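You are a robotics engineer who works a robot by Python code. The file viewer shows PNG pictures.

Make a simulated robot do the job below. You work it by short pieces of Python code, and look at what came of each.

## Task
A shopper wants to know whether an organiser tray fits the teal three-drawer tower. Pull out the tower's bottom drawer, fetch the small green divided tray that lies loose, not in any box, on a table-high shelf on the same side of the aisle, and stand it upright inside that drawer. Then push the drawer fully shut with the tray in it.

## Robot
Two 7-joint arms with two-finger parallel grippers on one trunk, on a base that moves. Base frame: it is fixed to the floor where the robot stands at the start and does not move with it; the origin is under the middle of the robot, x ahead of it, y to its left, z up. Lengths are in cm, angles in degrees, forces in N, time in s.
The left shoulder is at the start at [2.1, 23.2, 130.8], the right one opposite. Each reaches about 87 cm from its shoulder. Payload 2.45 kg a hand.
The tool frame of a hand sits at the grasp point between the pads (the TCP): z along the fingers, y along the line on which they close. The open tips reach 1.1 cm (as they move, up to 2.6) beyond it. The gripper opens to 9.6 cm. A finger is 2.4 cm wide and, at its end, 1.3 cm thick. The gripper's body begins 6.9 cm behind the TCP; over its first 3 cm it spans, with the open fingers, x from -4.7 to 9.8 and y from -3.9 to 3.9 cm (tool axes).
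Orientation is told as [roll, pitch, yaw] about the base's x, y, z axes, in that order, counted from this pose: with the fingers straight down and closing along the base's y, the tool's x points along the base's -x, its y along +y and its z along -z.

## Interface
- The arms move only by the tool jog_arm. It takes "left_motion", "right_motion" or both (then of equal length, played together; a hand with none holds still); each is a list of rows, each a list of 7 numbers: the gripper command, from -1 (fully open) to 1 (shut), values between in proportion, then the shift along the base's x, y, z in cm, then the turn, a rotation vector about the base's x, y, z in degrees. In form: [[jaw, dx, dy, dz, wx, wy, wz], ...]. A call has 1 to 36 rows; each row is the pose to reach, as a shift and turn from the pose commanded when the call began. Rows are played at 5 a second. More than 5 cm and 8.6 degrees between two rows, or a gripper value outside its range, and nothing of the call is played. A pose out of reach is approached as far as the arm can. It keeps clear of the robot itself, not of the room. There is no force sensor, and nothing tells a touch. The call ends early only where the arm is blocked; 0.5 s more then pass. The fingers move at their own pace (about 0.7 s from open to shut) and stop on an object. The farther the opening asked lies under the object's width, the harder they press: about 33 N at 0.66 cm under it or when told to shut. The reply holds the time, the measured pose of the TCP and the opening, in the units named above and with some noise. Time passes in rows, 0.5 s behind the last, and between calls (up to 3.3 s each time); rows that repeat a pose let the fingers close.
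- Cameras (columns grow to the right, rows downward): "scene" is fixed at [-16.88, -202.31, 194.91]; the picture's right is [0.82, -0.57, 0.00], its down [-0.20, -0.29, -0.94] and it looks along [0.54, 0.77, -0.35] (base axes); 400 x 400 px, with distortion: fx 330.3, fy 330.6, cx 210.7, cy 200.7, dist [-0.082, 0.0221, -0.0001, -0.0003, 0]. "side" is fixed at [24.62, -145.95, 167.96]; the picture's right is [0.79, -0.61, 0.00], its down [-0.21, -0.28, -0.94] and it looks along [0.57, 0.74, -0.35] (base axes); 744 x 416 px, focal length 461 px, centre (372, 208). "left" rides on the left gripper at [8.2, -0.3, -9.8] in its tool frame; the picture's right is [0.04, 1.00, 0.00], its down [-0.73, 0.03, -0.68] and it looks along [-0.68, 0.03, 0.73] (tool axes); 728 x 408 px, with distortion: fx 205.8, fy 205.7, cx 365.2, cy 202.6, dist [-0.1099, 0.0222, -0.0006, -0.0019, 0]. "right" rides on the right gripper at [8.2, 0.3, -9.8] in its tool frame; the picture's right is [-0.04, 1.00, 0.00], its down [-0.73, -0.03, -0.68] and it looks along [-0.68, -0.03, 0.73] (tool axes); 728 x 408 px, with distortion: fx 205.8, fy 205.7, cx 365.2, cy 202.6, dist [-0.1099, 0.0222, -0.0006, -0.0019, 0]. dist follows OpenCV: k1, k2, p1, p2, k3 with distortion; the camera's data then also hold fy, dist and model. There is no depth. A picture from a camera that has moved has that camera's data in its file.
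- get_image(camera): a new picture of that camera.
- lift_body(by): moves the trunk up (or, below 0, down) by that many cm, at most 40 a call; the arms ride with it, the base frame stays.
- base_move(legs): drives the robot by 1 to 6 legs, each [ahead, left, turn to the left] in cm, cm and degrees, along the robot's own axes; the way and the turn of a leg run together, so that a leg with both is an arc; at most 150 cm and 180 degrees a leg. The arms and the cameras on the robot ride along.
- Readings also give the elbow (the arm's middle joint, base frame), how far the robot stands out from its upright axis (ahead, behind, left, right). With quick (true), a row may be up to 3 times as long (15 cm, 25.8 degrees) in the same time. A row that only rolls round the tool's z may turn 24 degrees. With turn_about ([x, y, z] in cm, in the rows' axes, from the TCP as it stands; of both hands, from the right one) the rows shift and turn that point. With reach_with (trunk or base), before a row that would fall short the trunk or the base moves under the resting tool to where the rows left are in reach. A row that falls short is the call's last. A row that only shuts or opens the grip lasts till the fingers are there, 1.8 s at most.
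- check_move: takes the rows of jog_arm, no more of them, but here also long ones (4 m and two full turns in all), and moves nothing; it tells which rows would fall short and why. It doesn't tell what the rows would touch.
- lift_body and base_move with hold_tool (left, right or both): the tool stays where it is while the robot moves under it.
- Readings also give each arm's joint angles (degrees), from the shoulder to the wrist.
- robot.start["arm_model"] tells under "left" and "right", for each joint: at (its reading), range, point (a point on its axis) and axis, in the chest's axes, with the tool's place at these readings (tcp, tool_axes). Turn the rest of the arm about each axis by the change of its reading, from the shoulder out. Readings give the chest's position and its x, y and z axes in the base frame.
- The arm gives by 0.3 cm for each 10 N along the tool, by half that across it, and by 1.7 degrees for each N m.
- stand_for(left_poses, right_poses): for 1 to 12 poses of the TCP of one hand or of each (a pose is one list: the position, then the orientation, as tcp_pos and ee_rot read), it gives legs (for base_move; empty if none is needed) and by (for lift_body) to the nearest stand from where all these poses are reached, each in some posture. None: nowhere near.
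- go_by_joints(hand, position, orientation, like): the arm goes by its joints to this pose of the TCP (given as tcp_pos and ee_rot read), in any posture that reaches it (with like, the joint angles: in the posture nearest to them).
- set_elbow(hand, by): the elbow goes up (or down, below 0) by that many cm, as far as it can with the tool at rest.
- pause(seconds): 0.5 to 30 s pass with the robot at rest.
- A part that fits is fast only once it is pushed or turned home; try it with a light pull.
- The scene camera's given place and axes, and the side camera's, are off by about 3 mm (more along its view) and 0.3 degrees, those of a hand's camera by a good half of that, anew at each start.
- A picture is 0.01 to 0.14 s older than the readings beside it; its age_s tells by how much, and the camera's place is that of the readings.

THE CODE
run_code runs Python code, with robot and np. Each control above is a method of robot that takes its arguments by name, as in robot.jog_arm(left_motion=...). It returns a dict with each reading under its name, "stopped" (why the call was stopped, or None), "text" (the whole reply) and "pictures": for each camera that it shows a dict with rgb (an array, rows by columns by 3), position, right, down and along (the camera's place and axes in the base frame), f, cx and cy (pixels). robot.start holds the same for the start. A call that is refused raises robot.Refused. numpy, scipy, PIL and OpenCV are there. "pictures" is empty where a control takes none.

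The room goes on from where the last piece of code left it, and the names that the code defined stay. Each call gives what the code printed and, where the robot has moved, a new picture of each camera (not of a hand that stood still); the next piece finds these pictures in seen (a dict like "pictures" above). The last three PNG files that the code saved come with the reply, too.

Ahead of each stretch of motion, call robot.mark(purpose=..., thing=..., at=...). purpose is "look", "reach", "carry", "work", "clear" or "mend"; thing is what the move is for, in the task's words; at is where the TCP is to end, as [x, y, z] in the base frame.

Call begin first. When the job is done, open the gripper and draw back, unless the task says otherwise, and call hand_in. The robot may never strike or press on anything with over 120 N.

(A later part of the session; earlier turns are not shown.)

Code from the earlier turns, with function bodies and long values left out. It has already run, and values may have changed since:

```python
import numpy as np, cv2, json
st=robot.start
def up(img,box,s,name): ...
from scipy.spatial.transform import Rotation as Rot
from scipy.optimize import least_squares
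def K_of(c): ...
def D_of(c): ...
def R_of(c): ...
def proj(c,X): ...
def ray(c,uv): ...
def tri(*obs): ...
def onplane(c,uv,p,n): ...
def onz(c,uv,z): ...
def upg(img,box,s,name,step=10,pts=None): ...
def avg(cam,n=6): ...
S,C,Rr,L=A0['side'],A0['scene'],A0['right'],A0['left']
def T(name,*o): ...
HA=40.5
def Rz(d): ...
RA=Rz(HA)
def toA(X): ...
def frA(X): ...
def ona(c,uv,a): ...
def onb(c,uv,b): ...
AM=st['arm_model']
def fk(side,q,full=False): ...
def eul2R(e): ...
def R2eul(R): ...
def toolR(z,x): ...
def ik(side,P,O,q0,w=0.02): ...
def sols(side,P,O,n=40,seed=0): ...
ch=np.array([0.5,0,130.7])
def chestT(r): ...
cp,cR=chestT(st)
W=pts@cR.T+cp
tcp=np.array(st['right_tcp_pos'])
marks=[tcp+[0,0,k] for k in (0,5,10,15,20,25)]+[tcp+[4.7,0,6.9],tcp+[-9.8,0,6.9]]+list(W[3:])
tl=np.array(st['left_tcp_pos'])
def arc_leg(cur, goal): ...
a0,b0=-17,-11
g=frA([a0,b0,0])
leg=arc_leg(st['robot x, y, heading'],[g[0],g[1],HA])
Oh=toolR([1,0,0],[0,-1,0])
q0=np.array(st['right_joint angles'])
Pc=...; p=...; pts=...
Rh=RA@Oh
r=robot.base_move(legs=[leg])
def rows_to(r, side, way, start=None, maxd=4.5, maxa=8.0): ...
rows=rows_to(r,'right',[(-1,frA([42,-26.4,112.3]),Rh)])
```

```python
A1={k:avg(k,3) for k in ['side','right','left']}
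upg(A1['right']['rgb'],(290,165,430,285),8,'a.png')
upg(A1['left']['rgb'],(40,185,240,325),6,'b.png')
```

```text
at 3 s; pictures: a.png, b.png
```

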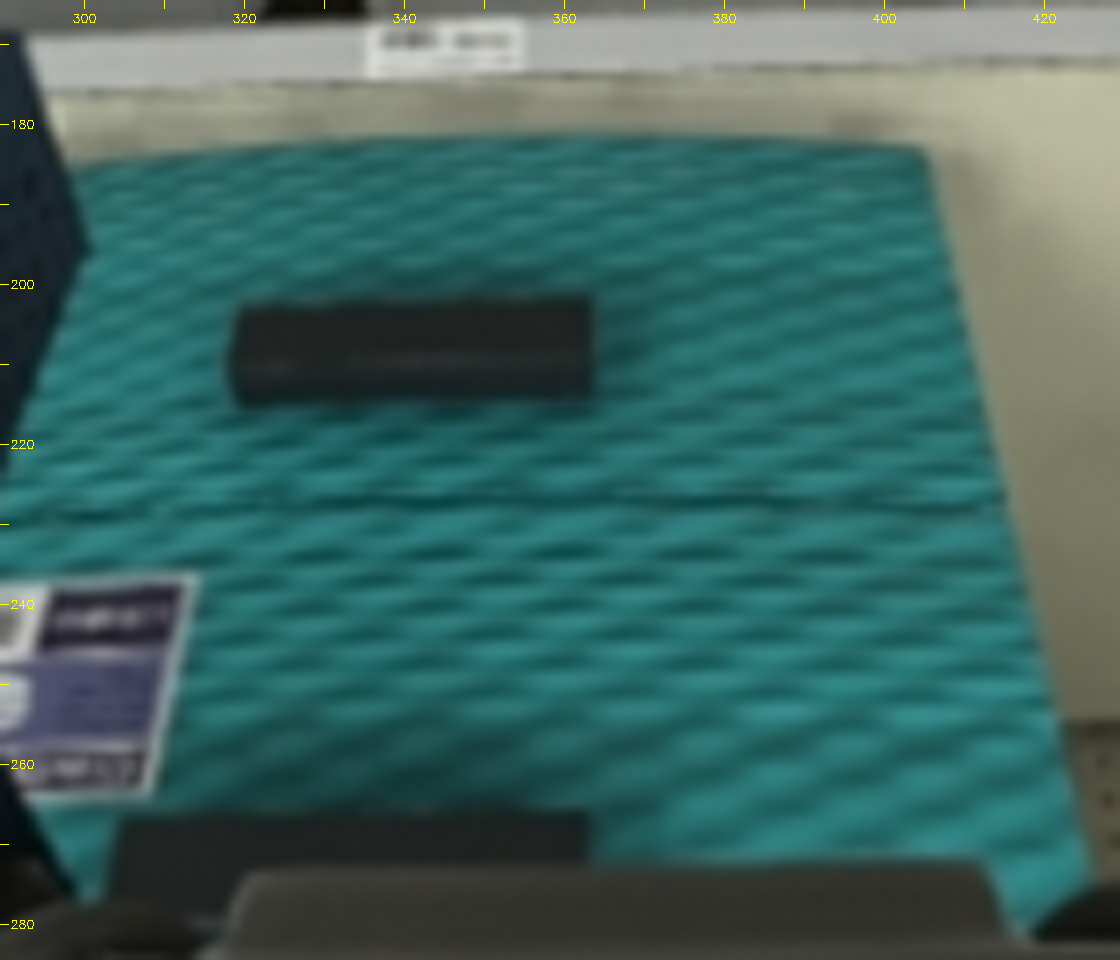

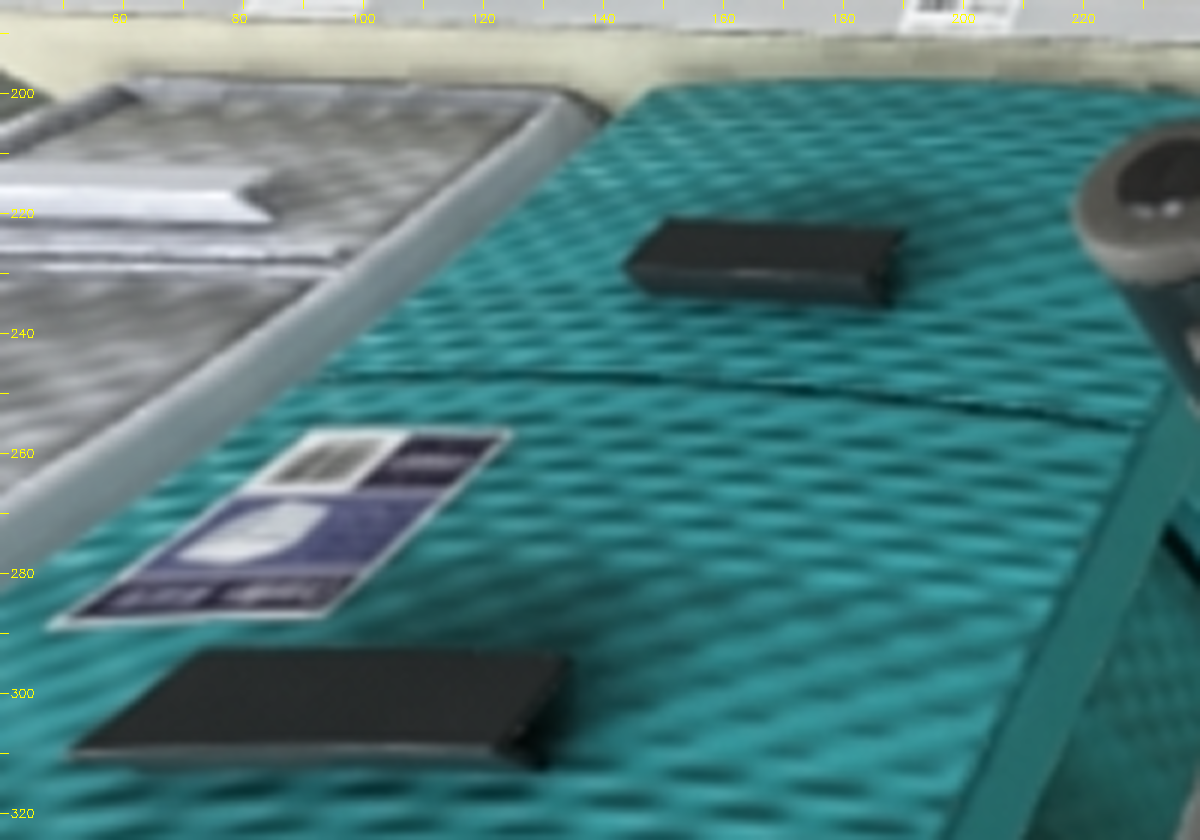

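```python
R1,L1=A1['right'],A1['left']
def TA(name,*o):
    X,rr=tri(*o); print(name,toA(X),rr); return toA(X)
TA('h front bottom left',(R1,(363.7,201.3)),(L1,(190.5,222.3)),(Rr,(499,138)))
TA('h front top left',(R1,(364,209)),(L1,(184.7,230)),(Rr,(505.5,144.7)))
TA('h back top left',(R1,(363.7,214.2)),(L1,(188,235.5)),(Rr,(508.5,150.5)))
TA('h front bottom right',(R1,(319.3,202.7)),(L1,(150.5,220.5)))
TA('h front top right',(R1,(317.7,210.3)),(L1,(143,229)))
TA('h back top right',(R1,(319.3,215.5)),(L1,(147.5,234)))
TA('label bl',(R1,(314.3,236)),(L1,(125,256)))
TA('label tl',(R1,(308.3,264)),(L1,(94,287.3)))
TA('gap left',(R1,(415,228.5)),(L1,(229.5,256)),(Rr,(589.5,126)))
TA('bot left',(R1,(405.5,183)),(Rr,(528.6,95.3)),(L,(353.5,117.3)))
for uv in [(300,229.5),(320,228.3),(340,227.3),(360,227),(380,227.2),(400,228)]: print(toA(onz(R1,uv,117.6)))
for uv in [(300,176),(360,174),(420,172.5)]: print('edge',toA(onz(R1,uv,98.2)))
```

```text
h front bottom left [ 55.72 -20.34 110.35] [-0.08 -0.12 -0.01 -0.16  0.18  0.15]
h front top left [ 55.91 -20.34 113.  ] [-0.41 -0.29  0.13  0.4   0.11 -0.18]
h back top left [ 57.64 -20.35 113.21] [ 0.14 -0.16 -0.06 -0.16  0.08  0.25]
h front bottom right [ 55.65 -32.11 110.49] [ 0.    0.02 -0.   -0.02]
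h front top right [ 55.76 -32.08 113.3 ] [ 0.04  0.19 -0.03 -0.19]
h back top right [ 57.54 -31.98 113.47] [ 0.05  0.28 -0.04 -0.28]
label bl [ 57.32 -32.02 120.38] [ 0.05  0.24 -0.03 -0.24]
label tl [ 57.61 -32.08 127.74] [ 0.07  0.38 -0.06 -0.37]
gap left [ 59.14  -7.52 117.34] [ 0.3  -0.08 -0.18 -0.86  0.3   0.61]
bot left [59.31 -7.35 98.35] [-0.3  -0.13  0.26  0.75 -0.01 -0.68]
[ 58.04 -36.34 117.6 ]
[ 57.74 -31.18 117.6 ]
[ 57.54 -26.17 117.6 ]
[ 57.62 -21.27 117.6 ]
[ 57.92 -16.38 117.6 ]
[ 58.46 -11.44 117.6 ]
edge [ 55.29 -40.25  98.2 ]
edge [ 55.44 -21.51  98.2 ]
edge [55.59 -3.07 98.2 ]
at 3 s; pictures: none, as the robot has not moved
```

```python
hb,hz=-26.2,111.85
cp,cR=chestT(r)
def plan_q(r,side,PA,OA,like):
    cp,cR=chestT(r); return ik(side,cR.T@(frA(PA)-cp),cR.T@RA@OA,np.array(like,float))
q1,e=plan_q(r,'right',[46,hb,hz],Oh,[70,38,-98,105,-25,-70,12]); print(q1,e)
r=robot.go_by_joints(hand='right',position=frA([46,hb,hz]).tolist(),orientation=R2eul(Rh).tolist(),like=q1.tolist())
def show(r):
    print('t',r['clock'],'stopped',r['stopped'])
    O=RA.T@eul2R(r['right_ee_rot'])
    print('R tcp A',toA(r['right_tcp_pos']),'z',O[:,2].round(3),'x',O[:,0].round(3),'open',r['right_opening'])
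    print('q',r['right_joint angles'],'elbow',toA(r['right_elbow']),'robot',toA([*r['robot x, y, heading'][:2],0])[:2],r['robot x, y, heading'][2],'chest z',r['chest position'][2],r['trunk travel left (down, up)'])
show(r); print(r['text'][:300])
```

```text
[ 69.95  39.04 -96.51 104.39 -26.08 -69.42  15.25] 4.848709991921076e-05
t 7.7 stopped None
R tcp A [ 45.97 -26.04 111.92] z [ 1. -0. -0.] x [-0. -1.  0.] open 9.62
q [67.1, 39.8, -92.7, 105.5, -26.9, -68.9, 12.5] elbow [ 10.84 -53.89 119.54] robot [-16.63 -10.88] 40.5 chest z 130.69 [-47.5, 9.2]
clock: 7.7
left_tcp_pos: [3.06, 34.44, 133.53]
left_ee_rot: [-0.1, 0.1, 40.5]
left_opening: 9.6
left_joint angles: [-18.5, 131.2, 32.3, 99.9, 129.3, -89.9, 28.4]
left_elbow: [-27.68, 25.36, 152.66]
right_tcp_pos: [51.87, 10.05, 111.92]
right_ee_rot: [-90.0, 0.1, 130.4]
right_opening: 9.62
right_join
at 8 s; pictures: scene, right, side
```

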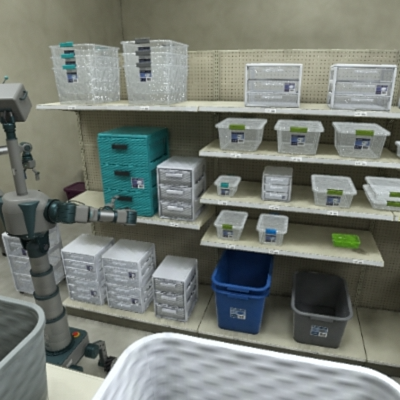

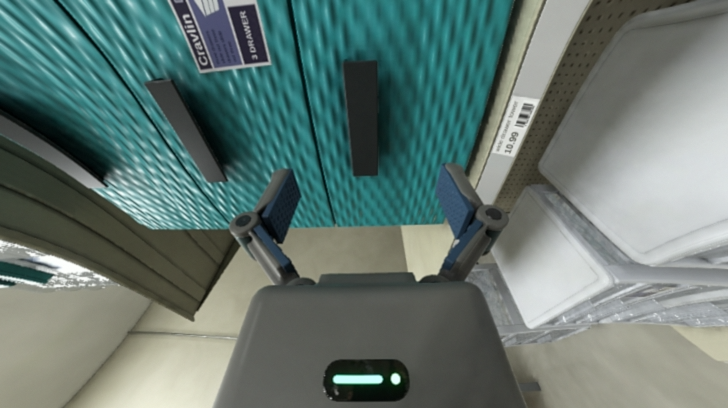

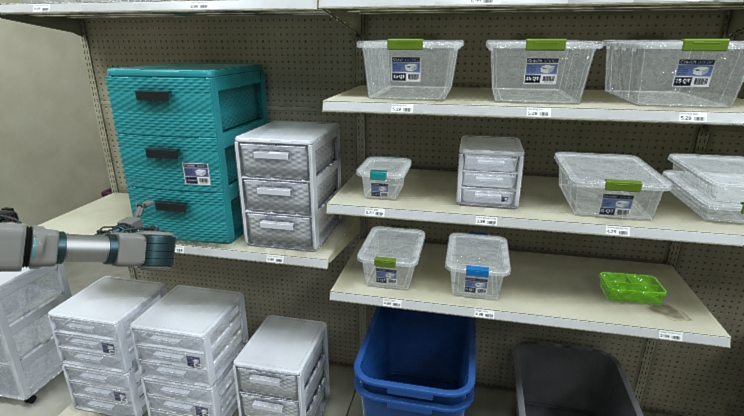

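```python
R2=avg('right',3)
cs=[[55.7,-20.34,110.4],[55.7,-20.34,113.25],[55.7,-32.1,110.4],[55.7,-32.1,113.25],[57.55,-32.1,110.4],[57.55,-32.1,113.25]]
print(proj(R2,frA(cs)))
upg(R2['rgb'],(300,40,430,190),7,'a.png',pts=proj(R2,frA(cs)))
```

```text
[[378.24 175.84]
 [353.82 176.59]
 [377.95  58.93]
 [343.2   60.44]
 [376.92  56.33]
 [344.96  57.72]]
at 8 s; pictures: a.png
```

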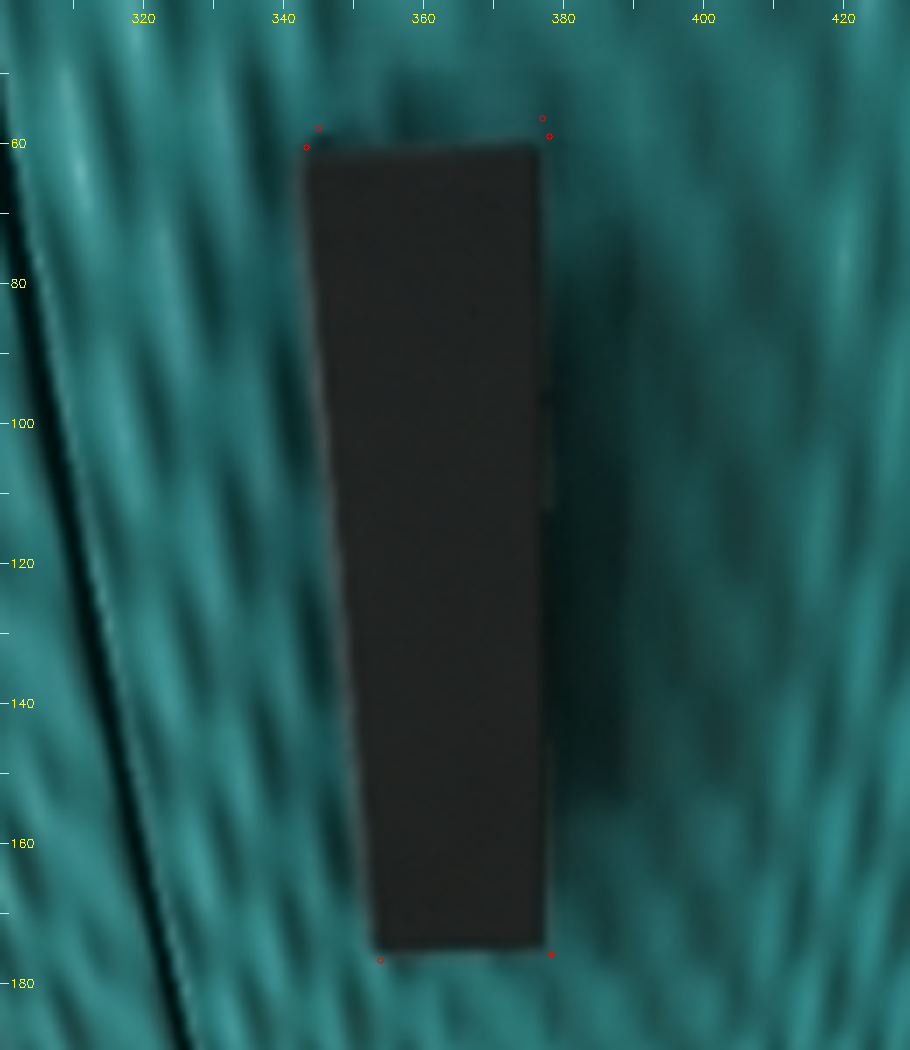

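```python
TA('h fbl',(R1,(363.7,201.3)),(L1,(190.5,222.3)),(Rr,(499,138)),(R2,(377.6,175)))
TA('h ftl',(R1,(364,209)),(L1,(184.7,230)),(Rr,(505.5,144.7)),(R2,(352.4,175.7)))
TA('h fbr',(R1,(319.3,202.7)),(L1,(150.5,220.5)),(R2,(377,60)))
TA('h ftr',(R1,(317.7,210.3)),(L1,(143,229)),(R2,(342.2,61.5)))
hz=111.9
cmd=(frA([46,hb,111.85]),Rh)
def go(way,**kw):
    # way in aisle frame; relative to last commanded pose
    global cmd,r
    w=[(x[0],frA(x[1]),RA@x[2],*x[3:]) for x in way]
    rows=rows_to(r,'right',w,start=cmd)
    r=robot.jog_arm(right_motion=rows,**kw); cmd=(w[-1][1],w[-1][2]); show(r)
    t=r['text'].split('\n'); print([l for l in t if ':' not in l or 'short' in l or 'block' in l])
    return r
cmd=(np.array(r['right_tcp_pos']),eul2R(r['right_ee_rot']))
go([(-0.6,[49.5,hb,hz],Oh,1),(-0.2,[52.5,hb,hz],Oh,1),(-0.05,[54.2,hb,hz],Oh,1),(0,[54.7,hb,hz],Oh,1),(0,[54.7,hb,hz],Oh,1),(1,[54.7,hb,hz],Oh,1)])
```

```text
h fbl [ 55.74 -20.38 110.43] [-0.24  0.14 -0.32  0.11  0.2   0.49  0.34  0.36]
h ftl [ 55.76 -20.36 113.31] [-0.55  0.17 -1.04  0.97  0.53  0.12  0.89  0.43]
h fbr [ 55.6  -32.04 110.49] [ 0.23 -0.11  0.11 -0.12 -0.09 -0.09]
h ftr [ 55.72 -32.03 113.34] [ 0.17  0.17 -0.09 -0.17  0.01 -0.02]
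t 9.7 stopped None
R tcp A [ 54.79 -26.23 112.13] z [ 1.   -0.    0.01] x [ 0. -1. -0.] open 3.01
q [69.8, 32.1, -90.7, 85.1, -26.0, -55.9, 15.9] elbow [ 13.68 -49.86 120.3 ] robot [-16.62 -10.88] 40.5 chest z 130.7 [-47.5, 9.2]
[]
at 10 s; pictures: scene, right, side
```

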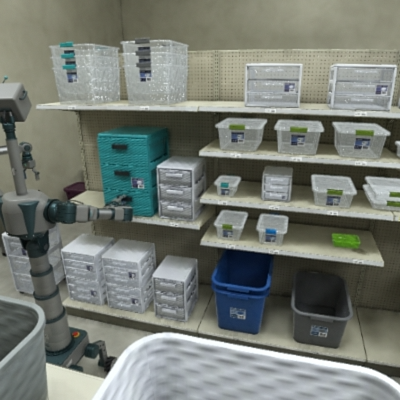

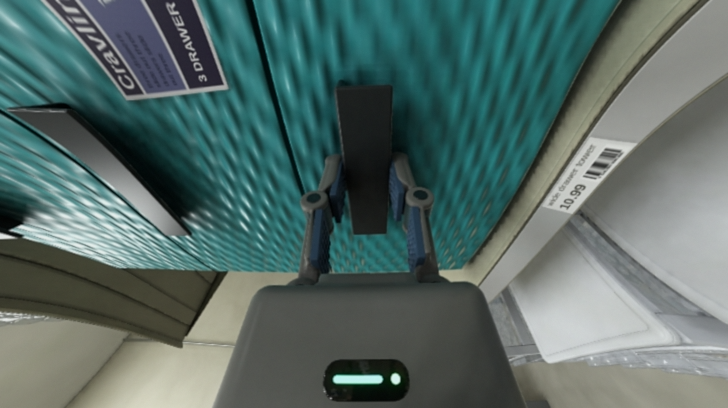

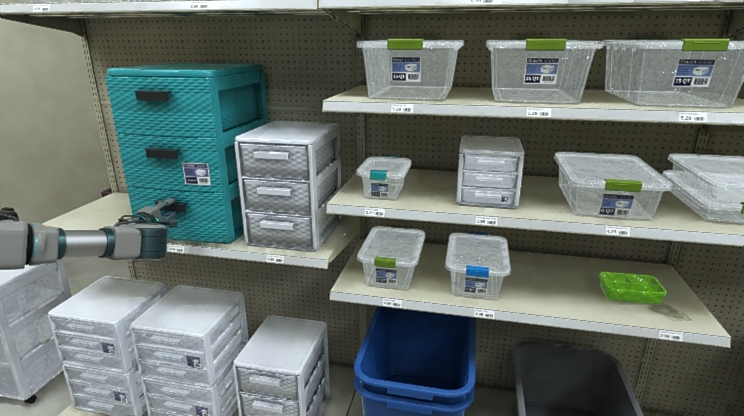

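```python
robot.mark(purpose='work',thing="tower's bottom drawer: pull it out",at=frA([29.5,hb,hz]).tolist())
hz=112.05
go([(1,[54.1,hb,hz],Oh,1),(1,[52.7,hb,hz],Oh,1),(1,[50.9,hb,hz],Oh,1)])
def tower_shift(img,ref=A1['side']['rgb'],box=(100,55,280,140)):
    x0,y0,x1,y1=box
    a=cv2.cvtColor(ref[y0:y1,x0:x1],cv2.COLOR_RGB2GRAY).astype(np.float32); 
    t=cv2.cvtColor(ref[84:106,130:176],cv2.COLOR_RGB2GRAY).astype(np.float32)
    out=[]
    for (ya,yb,xa,xb) in [(84,106,130,176),(158,188,178,214),(62,100,200,250)]:
        A=cv2.cvtColor(ref[ya:yb,xa:xb],cv2.COLOR_RGB2GRAY).astype(np.float32); B=cv2.cvtColor(img[ya:yb,xa:xb],cv2.COLOR_RGB2GRAY).astype(np.float32)
        try:
            _,Wp=cv2.findTransformECC(A,B,np.eye(2,3,dtype=np.float32),cv2.MOTION_TRANSLATION); out.append(Wp[:,2].round(2))
        except Exception as e: out.append(None)
    return out
print(tower_shift(robot.get_image(camera='side')['pictures']['side']['rgb']))
```

```text
t 10.6 stopped None
R tcp A [ 50.95 -26.34 112.28] z [ 1.   -0.    0.01] x [-0. -1. -0.] open 3.01
q [69.0, 36.0, -91.8, 94.8, -26.2, -61.9, 14.6] elbow [ 12.32 -51.91 119.9 ] robot [-16.62 -10.88] 40.5 chest z 130.75 [-47.5, 9.2]
[]
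[array([-0.01,  0.  ], dtype=float32), array([-0.02, -0.07], dtype=float32), array([0.  , 0.01], dtype=float32)]
at 11 s; pictures: scene, right, side
```

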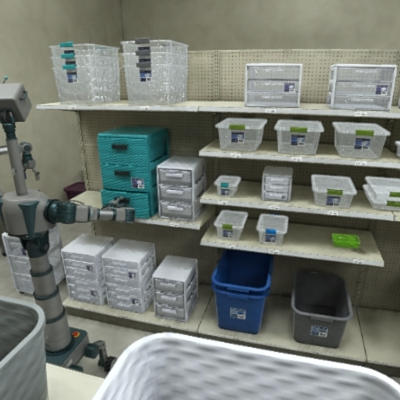

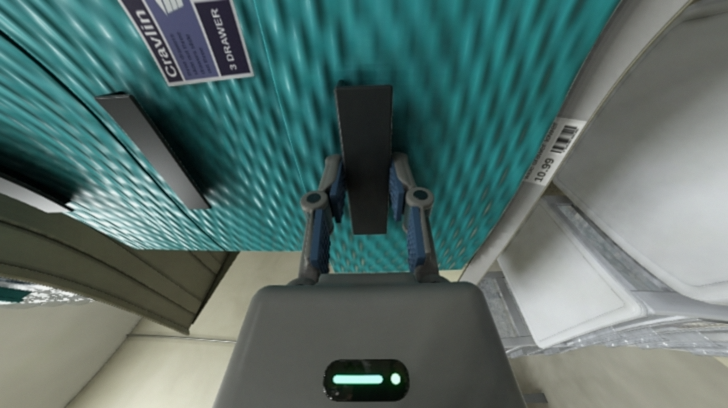

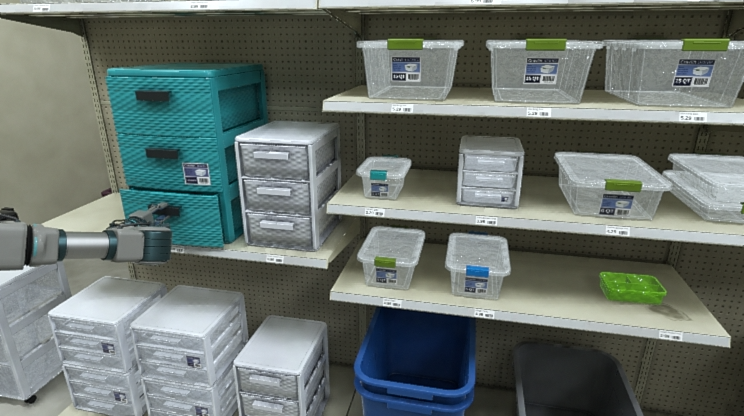

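```python
hz=111.8
way=[(1,[a,hb+0.1,hz],Oh,1) for a in (49.6,47.4,45,42.6,40.2,37.8,35.8,34.4,33.8)]
print(robot.check_move(right_motion=rows_to(r,'right',[(x[0],frA(x[1]),RA@x[2],1) for x in way],start=cmd))['text'])
go(way)
S2=avg('side',3); print(tower_shift(S2['rgb']))
upg(S2['rgb'],(40,140,280,310),5,'a.png')
```

```text
every row is in reach
t 12.8 stopped None
R tcp A [ 33.98 -26.21 112.21] z [ 1.   -0.    0.02] x [-0. -1. -0.] open 3.01
q [62.2, 46.5, -96.5, 127.8, -33.8, -85.1, 8.7] elbow [  7.54 -57.26 118.42] robot [-16.63 -10.88] 40.5 chest z 130.67 [-47.5, 9.2]
[]
[array([ 0.06, -0.02], dtype=float32), array([ 0., -0.], dtype=float32), array([0.02, 0.02], dtype=float32)]
at 13 s; pictures: scene, right, side, a.png
```

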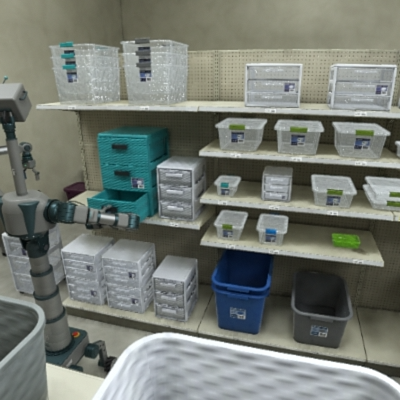

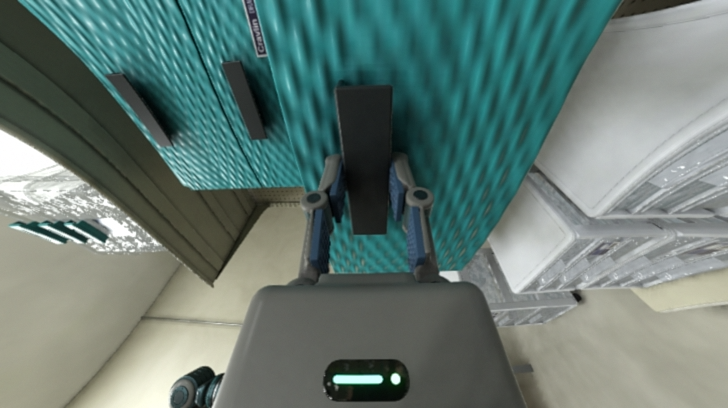

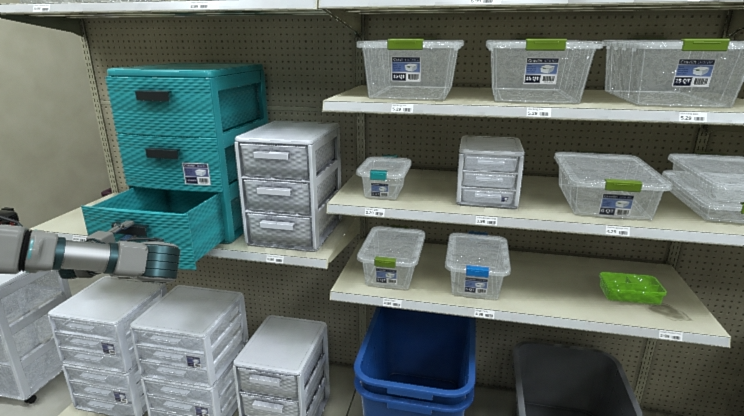

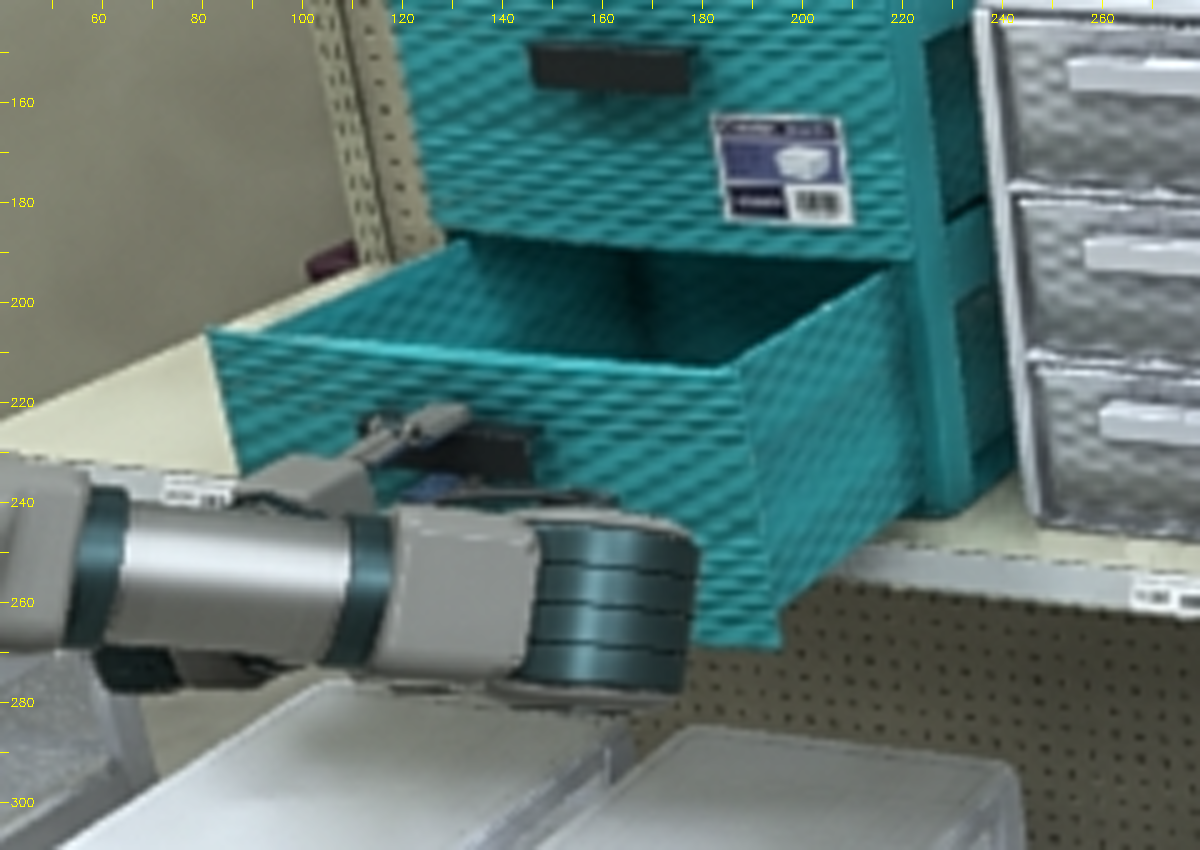

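```python
hz=111.95
way=[(1,[a,hb+0.1,hz],Oh,1) for a in (32.8,31.5,30.3,29.4,29.0)]
go(way)
S2=avg('side',3); print(tower_shift(S2['rgb']))
L2=avg('left',3)
upg(L2['rgb'],(0,60,260,330),4,'a.png')
```

```text
t 14.1 stopped None
R tcp A [ 29.14 -26.16 112.15] z [ 1.   -0.    0.02] x [-0. -1. -0.] open 3.01
q [58.5, 47.9, -97.9, 135.1, -38.4, -91.0, 6.1] elbow [  6.21 -57.35 116.94] robot [-16.62 -10.88] 40.5 chest z 130.68 [-47.5, 9.2]
[]
[array([0.06, 0.02], dtype=float32), array([ 0.03, -0.01], dtype=float32), array([0.06, 0.02], dtype=float32)]
at 14 s; pictures: scene, right, side, a.png
```

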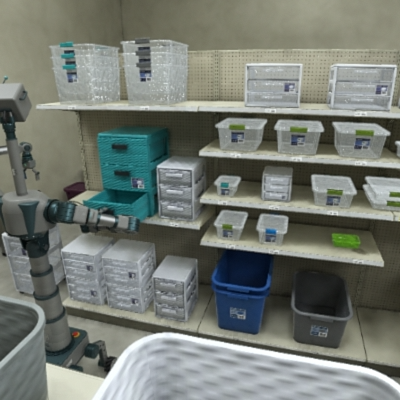

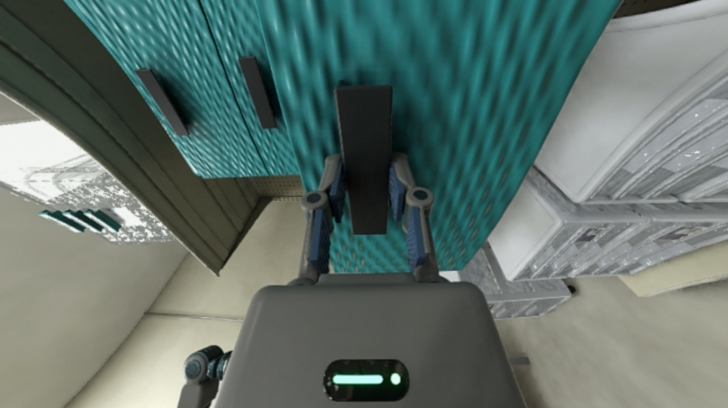

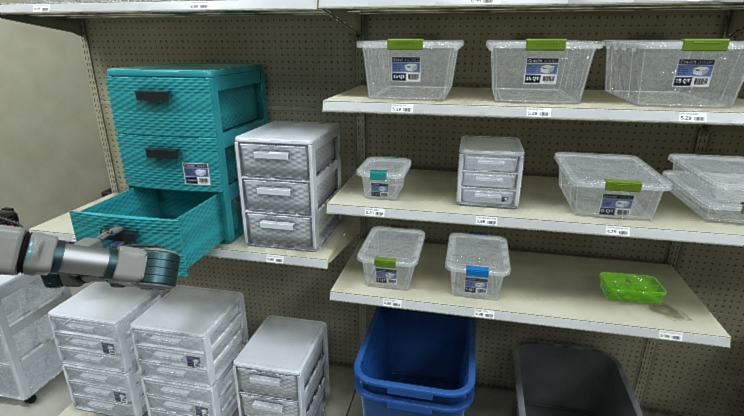

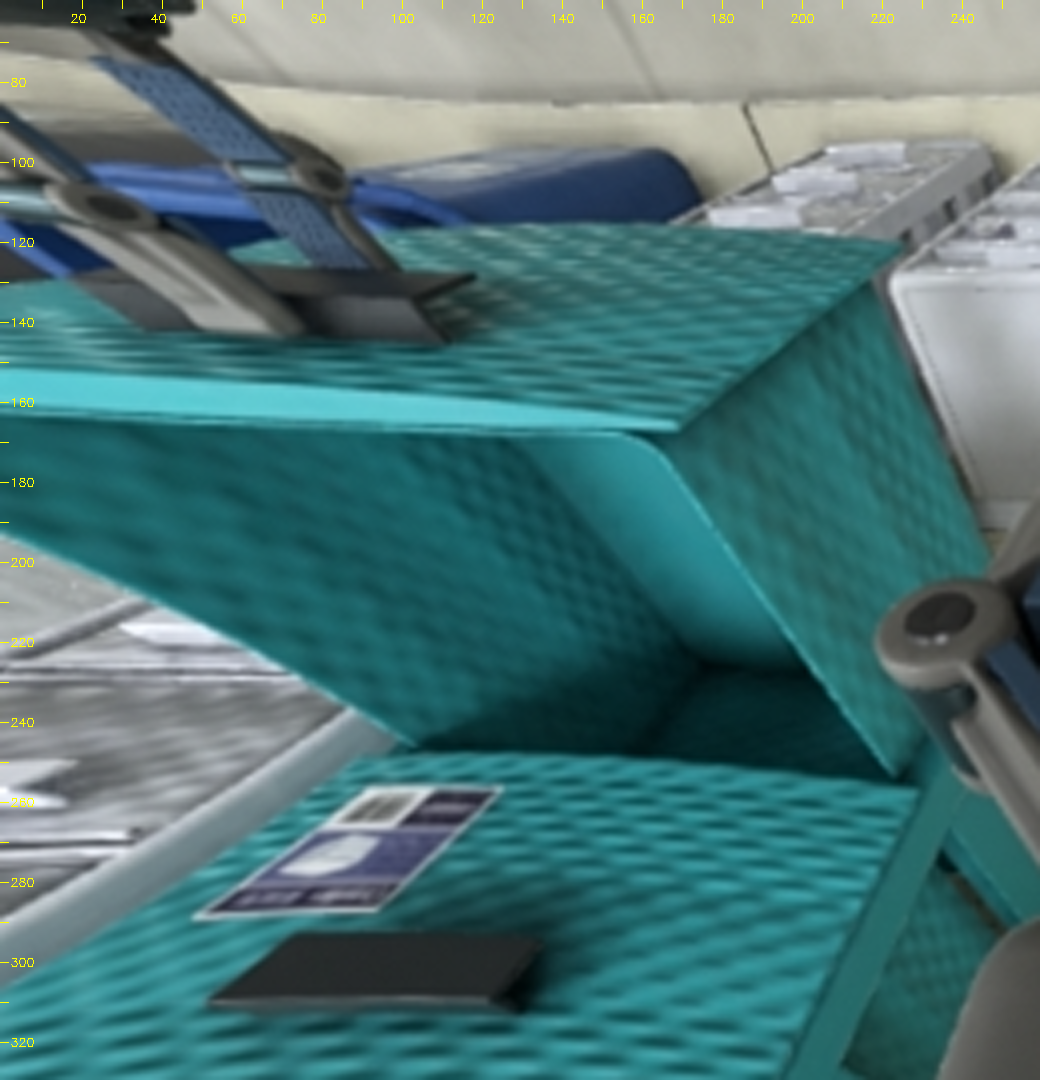

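```python
for nm,uv,z in [('front top L corner',(169.5,167),117.35),('front inner',(100,165.8),117.35),('front outer',(40,153.5),117.35),('front inner',(40,164.8),117.35),('left wall top',(166,174),116.3),('left wall top',(222,252),116.3),('right wall top',(30,209),116.3),('right wall top',(100,245),116.3),('front bottom L',(225,120),98.6)]:
    print(nm,toA(onz(L2,uv,z)))
for uv in [(135,172),(155,200),(175,224)]: print('floor edge',[onb(L2,uv,b) for b in (-42.5,-43.5)])
def pitchR(th,yaw=0):
    t=np.radians(th); return Rz(yaw)@toolR([np.sin(t),0,-np.cos(t)],[np.cos(t),0,np.sin(t)])
def swivel_list(P,O,like):
    out=[]
    for j3 in (-110,-90,-70,-50,-30):
        rg=np.array(AM['right']['range'])
        def f(q):
            p,o=fk('right',q); return np.concatenate([p-P,Rot.from_matrix(o@O.T).as_rotvec()*30,[0.05*(q[2]-j3)]])
        s=least_squares(f,like,bounds=(rg[:,0],rg[:,1])); q=s.x; pts=fk('right',q,True)[2]
        ax=np.cross(pts[5]-pts[3],O[:,2]); ax/=np.linalg.norm(ax)
        print('   ',q.round(0),'elbow-wrist',(pts[3]-pts[5]).round(0),'j6 axis',ax.round(2),round(np.linalg.norm(s.fun[:6]),2))
for dz in (0,-15):
  for y in (-15,-23):
    print(dz,y); swivel_list(np.array([72-3,y,90.6])-ch-[0,0,dz],pitchR(40),np.array([60,30,-70,70,30,-60,-140.]))
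```

```text
front top L corner [ 33.97  -7.17 117.35]
front inner [ 33.97 -19.72 117.35]
front outer [ 32.14 -26.47 117.35]
front inner [ 34.26 -28.89 117.35]
left wall top [ 36.13 -10.03 116.3 ]
left wall top [ 59.61 -10.21 116.3 ]
right wall top [ 46.2  -45.32 116.3 ]
right wall top [ 59.63 -44.74 116.3 ]
front bottom L [33.6  -7.44 98.6 ]
floor edge [array([ 48.72, -42.5 ,  98.18]), array([ 49.21, -43.5 ,  97.5 ])]
floor edge [array([ 59.02, -42.5 ,  99.02]), array([ 59.66, -43.5 ,  98.35])]
floor edge [array([ 70.54, -42.5 ,  99.11]), array([ 71.35, -43.5 ,  98.45])]
0 -15
    [  75.   20. -110.   63.   44.  -40. -105.] elbow-wrist [-22. -18.  15.] j6 axis [-0.71  0.37 -0.6 ] 0.0
    [  65.   22.  -90.   63.   36.  -47. -117.] elbow-wrist [-24. -18.  11.] j6 axis [-0.65  0.52 -0.55] 0.0
    [  55.   20.  -70.   63.   28.  -52. -128.] elbow-wrist [-26. -18.   6.] j6 axis [-0.57  0.66 -0.48] 0.0
    [  46.   15.  -50.   63.   18.  -57. -140.] elbow-wrist [-28. -15.   3.] j6 axis [-0.47  0.79 -0.39] 0.0
    [  39.    7.  -30.   63.    7.  -59. -153.] elbow-wrist [-30. -11.  -0.] j6 axis [-0.33  0.9  -0.28] 0.0
0 -23
    [  76.   29. -110.   65.   46.  -35. -111.] elbow-wrist [-24. -15.  16.] j6 axis [-0.67  0.48 -0.56] 0.0
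    [  65.   31.  -90.   65.   40.  -42. -122.] elbow-wrist [-25. -15.  12.] j6 axis [-0.6   0.62 -0.51] 0.0
    [  55.   29.  -70.   65.   34.  -48. -133.] elbow-wrist [-27. -15.   7.] j6 axis [-0.51  0.74 -0.43] 0.0
    [  46.   24.  -50.   65.   26.  -53. -145.] elbow-wrist [-29. -12.   3.] j6 axis [-0.4   0.85 -0.34] 0.0
    [  39.   16.  -30.   65.   16.  -57. -158.] elbow-wrist [-31.  -9.   0.] j6 axis [-0.26  0.94 -0.22] 0.0
-15 -15
    [  92.   27. -110.   78.   57.  -51. -110.] elbow-wrist [-22. -21.  10.] j6 axis [-0.69  0.44 -0.58] 0.0
    [  80.   28.  -90.   78.   48.  -60. -119.] elbow-wrist [-23. -22.   4.] j6 axis [-0.64  0.55 -0.53] 0.0
    [  68.   27.  -70.   78.   38.  -68. -128.] elbow-wrist [-24. -21.  -2.] j6 axis [-0.57  0.67 -0.48] 0.0
    [  57.   21.  -50.   78.   27.  -75. -140.] elbow-wrist [-25. -18.  -7.] j6 axis [-0.47  0.79 -0.39] 0.0
    [  48.   10.  -30.   78.   13.  -80. -153.] elbow-wrist [-27. -13. -11.] j6 axis [-0.33  0.9  -0.28] 0.0
-15 -23
    [  92.   36. -110.   80.   58.  -47. -117.] elbow-wrist [-24. -18.   9.] j6 axis [-0.63  0.56 -0.53] 0.0
    [  80.   38.  -90.   80.   51.  -56. -125.] elbow-wrist [-25. -19.   4.] j6 axis [-0.58  0.65 -0.49] 0.0
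    [  68.   36.  -70.   80.   44.  -63. -134.] elbow-wrist [-26. -18.  -1.] j6 axis [-0.51  0.74 -0.43] 0.0
    [  56.   31.  -50.   80.   34.  -71. -144.] elbow-wrist [-27. -16.  -6.] j6 axis [-0.42  0.84 -0.35] 0.0
    [  48.   21.  -30.   80.   22.  -77. -156.] elbow-wrist [-28. -11. -11.] j6 axis [-0.28  0.93 -0.24] 0.0
at 14 s; pictures: none, as the robot has not moved
```

```python
def boxpts(lo,hi,d=0.7):
    g=[np.linspace(l,h,max(2,int((h-l)/d)+1)) for l,h in zip(lo,hi)]
    P=np.stack(np.meshgrid(*g,indexing='ij'),-1).reshape(-1,3)
    m=np.zeros(len(P),bool)
    for i in range(3): m|=np.isclose(P[:,i],lo[i])|np.isclose(P[:,i],hi[i])
    return P[m]
def cylpts(p0,p1,rad,d=0.7):
    p0,p1=np.array(p0,float),np.array(p1,float);ax=p1-p0;Lh=np.linalg.norm(ax);ax/=Lh
    u=np.cross(ax,[0.3,0.5,0.81]);u/=np.linalg.norm(u);v=np.cross(ax,u)
    t=np.linspace(0,Lh,int(Lh/d)+2);an=np.linspace(0,2*np.pi,32,endpoint=False)
    return (p0+t[:,None,None]*ax+rad*(np.cos(an)[None,:,None]*u+np.sin(an)[None,:,None]*v)).reshape(-1,3)
HAND={'body':np.vstack([boxpts([-3.2,-3.9,-13],[3.2,3.9,-6.9]),boxpts([-4.7,-2.5,-12.5],[0,2.5,-7.5]),cylpts([0,0,-13],[0,0,-20.7],3.7)]),
      'cam':boxpts([7.3,-2,-12.3],[10.3,2,-8.8]),'fingers':boxpts([-1.2,-2.5,-6.9],[1.2,2.5,-1.5])}
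def armparts(q,chestA):
    p,o,pts=fk('right',q,True); p=p+chestA; pts=pts+chestA
    parts={k:v@o.T+p for k,v in HAND.items()}
    f=pts[5]-pts[3];f/=np.linalg.norm(f); ax=np.cross(f,o[:,2]);ax/=np.linalg.norm(ax)
    parts['wrist']=cylpts(pts[5]-4.7*ax,pts[5]+4.7*ax,3.8)
    Rf=np.stack([ax,np.cross(f,ax),f],1)
    parts['fore']=np.vstack([boxpts([-4.4,-3.7,-10],[4.4,3.7,0])@Rf.T+pts[5],cylpts(pts[3],pts[5],4.2)])
    return parts
def dbox(P,lo,hi):
    d=np.maximum(np.array(lo)-P,P-np.array(hi)); return np.linalg.norm(np.maximum(d,0),axis=1)+np.minimum(d.max(1),0)
def drawer_obs(ain=34.0):
    return {'front':([ain-2,-45.3,98.5],[ain,-7.3,117.5]),'wallR':([ain,-44.5,99],[60,-43,116.5]),'wallL':([ain,-10,99],[60,-8.5,116.5]),'upper':([57.5,-45.3,117.4],[99,-7.3,158]),'uh':([55.7,-32,128.8],[58,-20.3,132])}
def clear(parts,obs):
    return {o:min((round(float(dbox(P,*b).min()),1),k) for k,P in parts.items()) for o,b in obs.items()}
def ikj3(P,O,j3,like):
    rg=np.array(AM['right']['range'])
    def f(q):
        p,o=fk('right',q); return np.concatenate([p-P,Rot.from_matrix(o@O.T).as_rotvec()*30,[0.05*(q[2]-j3)]])
    s=least_squares(f,like,bounds=(rg[:,0],rg[:,1])); return s.x,np.linalg.norm(s.fun[:6])
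for th in (35,40):
 for yaw,tp,bb in [(0,[53,-26,103.7],-8),(25,[51.5,-24,103.7],-20),(90,[46.5,-23,103.7],-30)]:
  for dz in (0,8):
   for j3 in (-95,-120):
    chA=np.array([-12,bb,130.7+dz]); q,e=ikj3(np.array(tp)-chA,pitchR(th,yaw),j3,np.array([70,30,-100,70,50,-40,-120+yaw*0.5]))
    print(th,yaw,dz,q.round(0),round(e,1),clear(armparts(q,chA),drawer_obs()))
```

```text
35 0 0 [  82.   34.  -95.   85.   53.  -60. -118.] 0.0 {'front': (-0.6, 'fore'), 'wallR': (5.7, 'fore'), 'wallL': (10.6, 'wrist'), 'upper': (1.3, 'cam'), 'uh': (9.2, 'cam')}
35 0 0 [  98.   30. -120.   85.   63.  -47. -108.] 0.0 {'front': (0.7, 'fore'), 'wallR': (8.6, 'fore'), 'wallL': (10.8, 'wrist'), 'upper': (1.3, 'cam'), 'uh': (9.2, 'cam')}
35 0 8 [  73.   32.  -95.   79.   46.  -54. -116.] 0.0 {'front': (0.0, 'fore'), 'wallR': (7.4, 'fore'), 'wallL': (10.6, 'wrist'), 'upper': (1.3, 'cam'), 'uh': (9.2, 'cam')}
35 0 8 [  88.   28. -120.   79.   55.  -43. -104.] 0.0 {'front': (1.3, 'fore'), 'wallR': (9.9, 'fore'), 'wallL': (11.0, 'wrist'), 'upper': (1.3, 'cam'), 'uh': (9.2, 'cam')}
35 25 0 [  82.   23.  -95.   81.   60.  -53. -137.] 0.0 {'front': (-0.5, 'fore'), 'wallR': (3.1, 'fore'), 'wallL': (10.8, 'cam'), 'upper': (2.2, 'cam'), 'uh': (9.4, 'cam')}
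35 25 0 [  97.   18. -120.   81.   72.  -38. -127.] 0.0 {'front': (0.8, 'fore'), 'wallR': (6.4, 'fore'), 'wallL': (10.8, 'cam'), 'upper': (2.2, 'cam'), 'uh': (9.4, 'cam')}
35 25 8 [  73.   21.  -95.   75.   54.  -47. -137.] 0.0 {'front': (-0.0, 'fore'), 'wallR': (4.6, 'fore'), 'wallL': (10.8, 'cam'), 'upper': (2.2, 'cam'), 'uh': (9.4, 'cam')}
35 25 8 [  88.   16. -120.   75.   64.  -34. -125.] 0.0 {'front': (1.1, 'fore'), 'wallR': (7.3, 'fore'), 'wallL': (10.8, 'cam'), 'upper': (2.2, 'cam'), 'uh': (9.4, 'cam')}
35 90 0 [ 82.  10. -95.  58. -66.  56. -52.] 0.0 {'front': (1.7, 'fore'), 'wallR': (0.4, 'fore'), 'wallL': (9.6, 'cam'), 'upper': (5.3, 'wrist'), 'uh': (8.8, 'wrist')}
35 90 0 [  94.    6. -120.   58.  -36.   46.  -62.] 0.0 {'front': (4.1, 'fore'), 'wallR': (1.9, 'fore'), 'wallL': (9.6, 'cam'), 'upper': (5.7, 'wrist'), 'uh': (8.5, 'wrist')}
35 90 8 [ 74.   6. -95.  49. -67.  53. -59.] 0.0 {'front': (3.0, 'fore'), 'wallR': (1.4, 'fore'), 'wallL': (9.6, 'cam'), 'upper': (5.6, 'wrist'), 'uh': (8.6, 'wrist')}
35 90 8 [  84.    3. -120.   49.  -37.   44.  -69.] 0.0 {'front': (4.8, 'fore'), 'wallR': (2.6, 'fore'), 'wallL': (9.6, 'cam'), 'upper': (6.0, 'wrist'), 'uh': (8.2, 'wrist')}
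40 0 0 [  81.   36.  -95.   88.   46.  -59. -113.] 0.0 {'front': (-1.0, 'fore'), 'wallR': (5.3, 'fore'), 'wallL': (10.5, 'wrist'), 'upper': (2.3, 'cam'), 'uh': (9.5, 'cam')}
40 0 0 [  97.   32. -120.   88.   53.  -47. -100.] 0.0 {'front': (-0.4, 'fore'), 'wallR': (8.0, 'fore'), 'wallL': (11.0, 'wrist'), 'upper': (2.3, 'cam'), 'uh': (9.5, 'cam')}
40 0 8 [  72.   33.  -95.   81.   38.  -53. -111.] 0.0 {'front': (-0.9, 'fore'), 'wallR': (6.9, 'fore'), 'wallL': (10.6, 'wrist'), 'upper': (2.3, 'cam'), 'uh': (9.5, 'cam')}
40 0 8 [  87.   29. -120.   81.   44.  -43.  -96.] 0.0 {'front': (0.1, 'fore'), 'wallR': (9.2, 'fore'), 'wallL': (11.3, 'wrist'), 'upper': (2.3, 'cam'), 'uh': (9.5, 'cam')}
40 25 0 [  80.   25.  -95.   84.   53.  -50. -132.] 0.0 {'front': (-1.0, 'fore'), 'wallR': (2.2, 'fore'), 'wallL': (11.3, 'body'), 'upper': (3.1, 'cam'), 'uh': (9.7, 'cam')}
40 25 0 [  97.   20. -120.   84.   61.  -36. -118.] 0.0 {'front': (-0.2, 'fore'), 'wallR': (5.3, 'fore'), 'wallL': (11.3, 'body'), 'upper': (3.1, 'cam'), 'uh': (9.7, 'cam')}
40 25 8 [  72.   22.  -95.   78.   46.  -44. -131.] 0.0 {'front': (-1.0, 'fore'), 'wallR': (3.6, 'fore'), 'wallL': (11.3, 'body'), 'upper': (3.1, 'cam'), 'uh': (9.7, 'cam')}
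40 25 8 [  87.   18. -120.   78.   51.  -32. -114.] 0.0 {'front': (0.0, 'fore'), 'wallR': (6.2, 'fore'), 'wallL': (11.3, 'body'), 'upper': (3.1, 'cam'), 'uh': (9.7, 'cam')}
40 90 0 [ 81.  12. -95.  59. -61.  53. -56.] 0.0 {'front': (0.9, 'fore'), 'wallR': (-0.7, 'fore'), 'wallL': (10.8, 'cam'), 'upper': (5.4, 'wrist'), 'uh': (9.4, 'wrist')}
40 90 0 [  93.    8. -120.   59.  -30.   43.  -68.] 0.0 {'front': (3.3, 'fore'), 'wallR': (0.5, 'fore'), 'wallL': (10.8, 'cam'), 'upper': (6.0, 'wrist'), 'uh': (8.7, 'wrist')}
40 90 8 [ 73.   8. -95.  49. -61.  50. -65.] 0.0 {'front': (2.1, 'fore'), 'wallR': (0.1, 'fore'), 'wallL': (10.8, 'cam'), 'upper': (5.9, 'wrist'), 'uh': (8.8, 'wrist')}
40 90 8 [  83.    5. -120.   49.  -30.   42.  -75.] 0.0 {'front': (3.8, 'fore'), 'wallR': (1.3, 'fore'), 'wallL': (10.8, 'cam'), 'upper': (6.4, 'wrist'), 'uh': (8.3, 'wrist')}
at 14 s; pictures: none, as the robot has not moved
```

```python
HAND['tray']=np.zeros((1,3))
def trayparts(tp,yaw):
    return boxpts([-3,-9.3,-4.2],[9.3,9.3,0.5])@Rz(yaw).T+tp
for th in (40,):
 for yaw,tp,bb in [(-90,[46,-31.5,103.7],0),(-90,[46,-31.5,103.7],12),(-60,[48,-31,103.7],0),(60,[48,-22,103.7],-40),(90,[46,-21.3,103.7],-45)]:
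  for dz in (0,):
   for j3 in (-70,-95,-120):
    chA=np.array([-12,bb,130.7+dz]); q,e=ikj3(np.array(tp)-chA,pitchR(th,yaw),j3,np.array([70,30,-100,70,50+yaw*0.5,-40,-120-yaw*0.5]))
    pa=armparts(q,chA); pa['tray']=trayparts(tp,yaw)
    print(th,yaw,bb,q.round(0),round(e,1),clear(pa,drawer_obs()))
```

```text
40 -90 0 [  68.   26.  -71.   69.   36. -115.  -59.] 0.0 {'front': (-1.0, 'fore'), 'wallR': (2.2, 'tray'), 'wallL': (2.8, 'wrist'), 'upper': (5.9, 'wrist'), 'uh': (7.6, 'wrist')}
40 -90 0 [  81.   28.  -95.   69.   56. -106.  -49.] 0.0 {'front': (0.7, 'fore'), 'wallR': (2.2, 'tray'), 'wallL': (2.7, 'wrist'), 'upper': (5.7, 'wrist'), 'uh': (7.7, 'wrist')}
40 -90 0 [  94.   24. -120.   69.   76.  -94.  -44.] 0.0 {'front': (1.9, 'fore'), 'wallR': (2.2, 'tray'), 'wallL': (2.8, 'wrist'), 'upper': (5.6, 'wrist'), 'uh': (7.8, 'wrist')}
40 -90 12 [  68.   38.  -70.   69.   35. -107.  -68.] 0.0 {'front': (-1.0, 'fore'), 'wallR': (2.2, 'tray'), 'wallL': (2.9, 'wrist'), 'upper': (6.4, 'wrist'), 'uh': (7.5, 'wrist')}
40 -90 12 [ 81.  39. -95.  69.  53. -99. -59.] 0.0 {'front': (0.6, 'fore'), 'wallR': (2.2, 'tray'), 'wallL': (2.8, 'wrist'), 'upper': (6.0, 'wrist'), 'uh': (7.6, 'wrist')}
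40 -90 12 [  94.   36. -120.   69.   70.  -88.  -54.] 0.0 {'front': (1.2, 'fore'), 'wallR': (2.2, 'tray'), 'wallL': (2.7, 'wrist'), 'upper': (5.8, 'wrist'), 'uh': (7.6, 'wrist')}
40 -60 0 [  65.   34.  -70.   84.   30. -102.  -80.] 0.0 {'front': (-1.0, 'fore'), 'wallR': (-0.7, 'tray'), 'wallL': (3.9, 'wrist'), 'upper': (6.7, 'cam'), 'uh': (10.9, 'cam')}
40 -60 0 [ 81.  36. -95.  84.  46. -94. -68.] 0.0 {'front': (-1.0, 'fore'), 'wallR': (-0.7, 'tray'), 'wallL': (4.1, 'wrist'), 'upper': (6.7, 'cam'), 'uh': (10.9, 'cam')}
40 -60 0 [  96.   32. -120.   84.   61.  -82.  -60.] 0.0 {'front': (0.1, 'fore'), 'wallR': (-0.7, 'tray'), 'wallL': (4.3, 'wrist'), 'upper': (6.7, 'cam'), 'uh': (10.9, 'cam')}
40 60 -40 [  79.   -1.  -93.   62.   76.  -42. -172.] 1.4 {'front': (-0.9, 'fore'), 'wallR': (0.5, 'fore'), 'wallL': (-0.7, 'tray'), 'upper': (7.7, 'cam'), 'uh': (11.4, 'cam')}
40 60 -40 [  84.   -1. -102.   61.   84.  -37. -172.] 1.1 {'front': (-0.5, 'fore'), 'wallR': (1.2, 'fore'), 'wallL': (-0.7, 'tray'), 'upper': (7.5, 'cam'), 'uh': (11.3, 'cam')}
40 60 -40 [  90.   -3. -113.   61.   95.  -30. -172.] 1.1 {'front': (-0.1, 'fore'), 'wallR': (1.8, 'fore'), 'wallL': (-0.7, 'tray'), 'upper': (7.5, 'cam'), 'uh': (11.4, 'cam')}
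40 90 -45 [  94.   -6. -120.   73.   87.  -19. -172.] 10.8 {'front': (-1.0, 'body'), 'wallR': (0.7, 'fore'), 'wallL': (2.0, 'tray'), 'upper': (13.4, 'tray'), 'uh': (18.3, 'wrist')}
40 90 -45 [  95.   -7. -122.   73.   88.  -17. -172.] 10.8 {'front': (-1.0, 'body'), 'wallR': (0.6, 'fore'), 'wallL': (2.0, 'tray'), 'upper': (13.4, 'tray'), 'uh': (18.3, 'wrist')}
40 90 -45 [  96.   -7. -124.   73.   90.  -15. -172.] 10.8 {'front': (-1.0, 'body'), 'wallR': (0.4, 'fore'), 'wallL': (2.0, 'tray'), 'upper': (13.4, 'tray'), 'uh': (18.3, 'wrist')}
at 14 s; pictures: none, as the robot has not moved
```

```python
robot.mark(purpose='clear',thing="bottom drawer's handle",at=frA([25.8,hb,112]).tolist())
go([(0.1,[29.0,hb+0.1,hz],Oh,1),(-0.1,[28.0,hb+0.1,hz],Oh,1),(-0.1,[26.6,hb+0.1,hz],Oh,1),(-0.1,[25.8,hb+0.1,hz],Oh,1)])
```

```text
t 15.6 stopped None
R tcp A [ 25.77 -26.15 111.9 ] z [ 1.  0. -0.] x [ 0. -1. -0.] open 5.28
q [57.0, 48.5, -100.6, 140.1, -41.3, -95.1, 4.6] elbow [  5.28 -58.27 116.61] robot [-16.62 -10.88] 40.5 chest z 130.59 [-47.5, 9.2]
[]
at 16 s; pictures: scene, right, side
```

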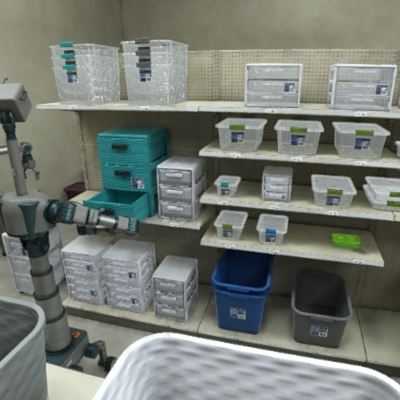

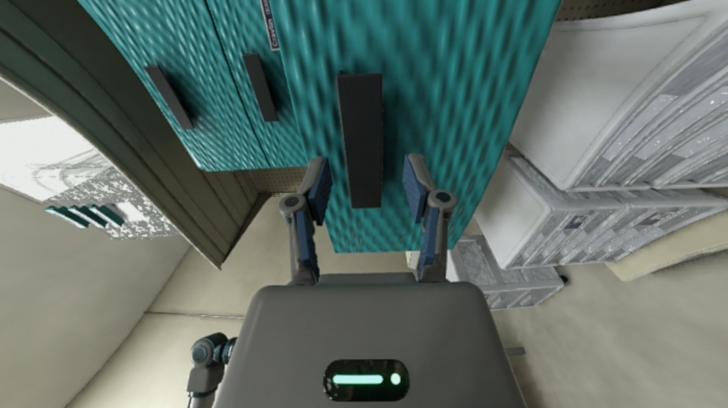

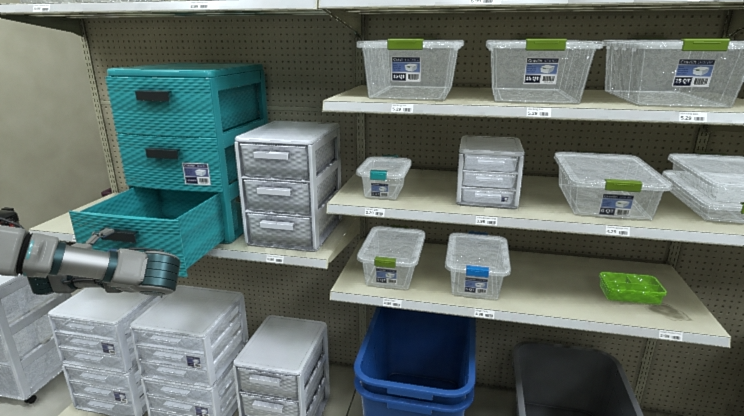

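```python
robot.mark(purpose='reach',thing='small green divided tray',at=frA([72,-183,90.6]).tolist())
r=robot.base_move(legs=[[18.0,-148.8,0]]); show(r); print(r['stands out'])
```

```text
t 23.3 stopped None
R tcp A [  43.15 -174.91  111.85] z [ 1.  0. -0.] x [ 0. -1. -0.] open 5.28
q [57.0, 48.5, -100.6, 140.1, -41.3, -95.1, 4.7] elbow [  22.9  -206.23  116.71] robot [  -0.02 -159.1 ] 40.0 chest z 130.53 [-47.4, 9.3]
[46.8, 31.3, 56.3, 53.8]
at 23 s; pictures: scene, right, left, side
```

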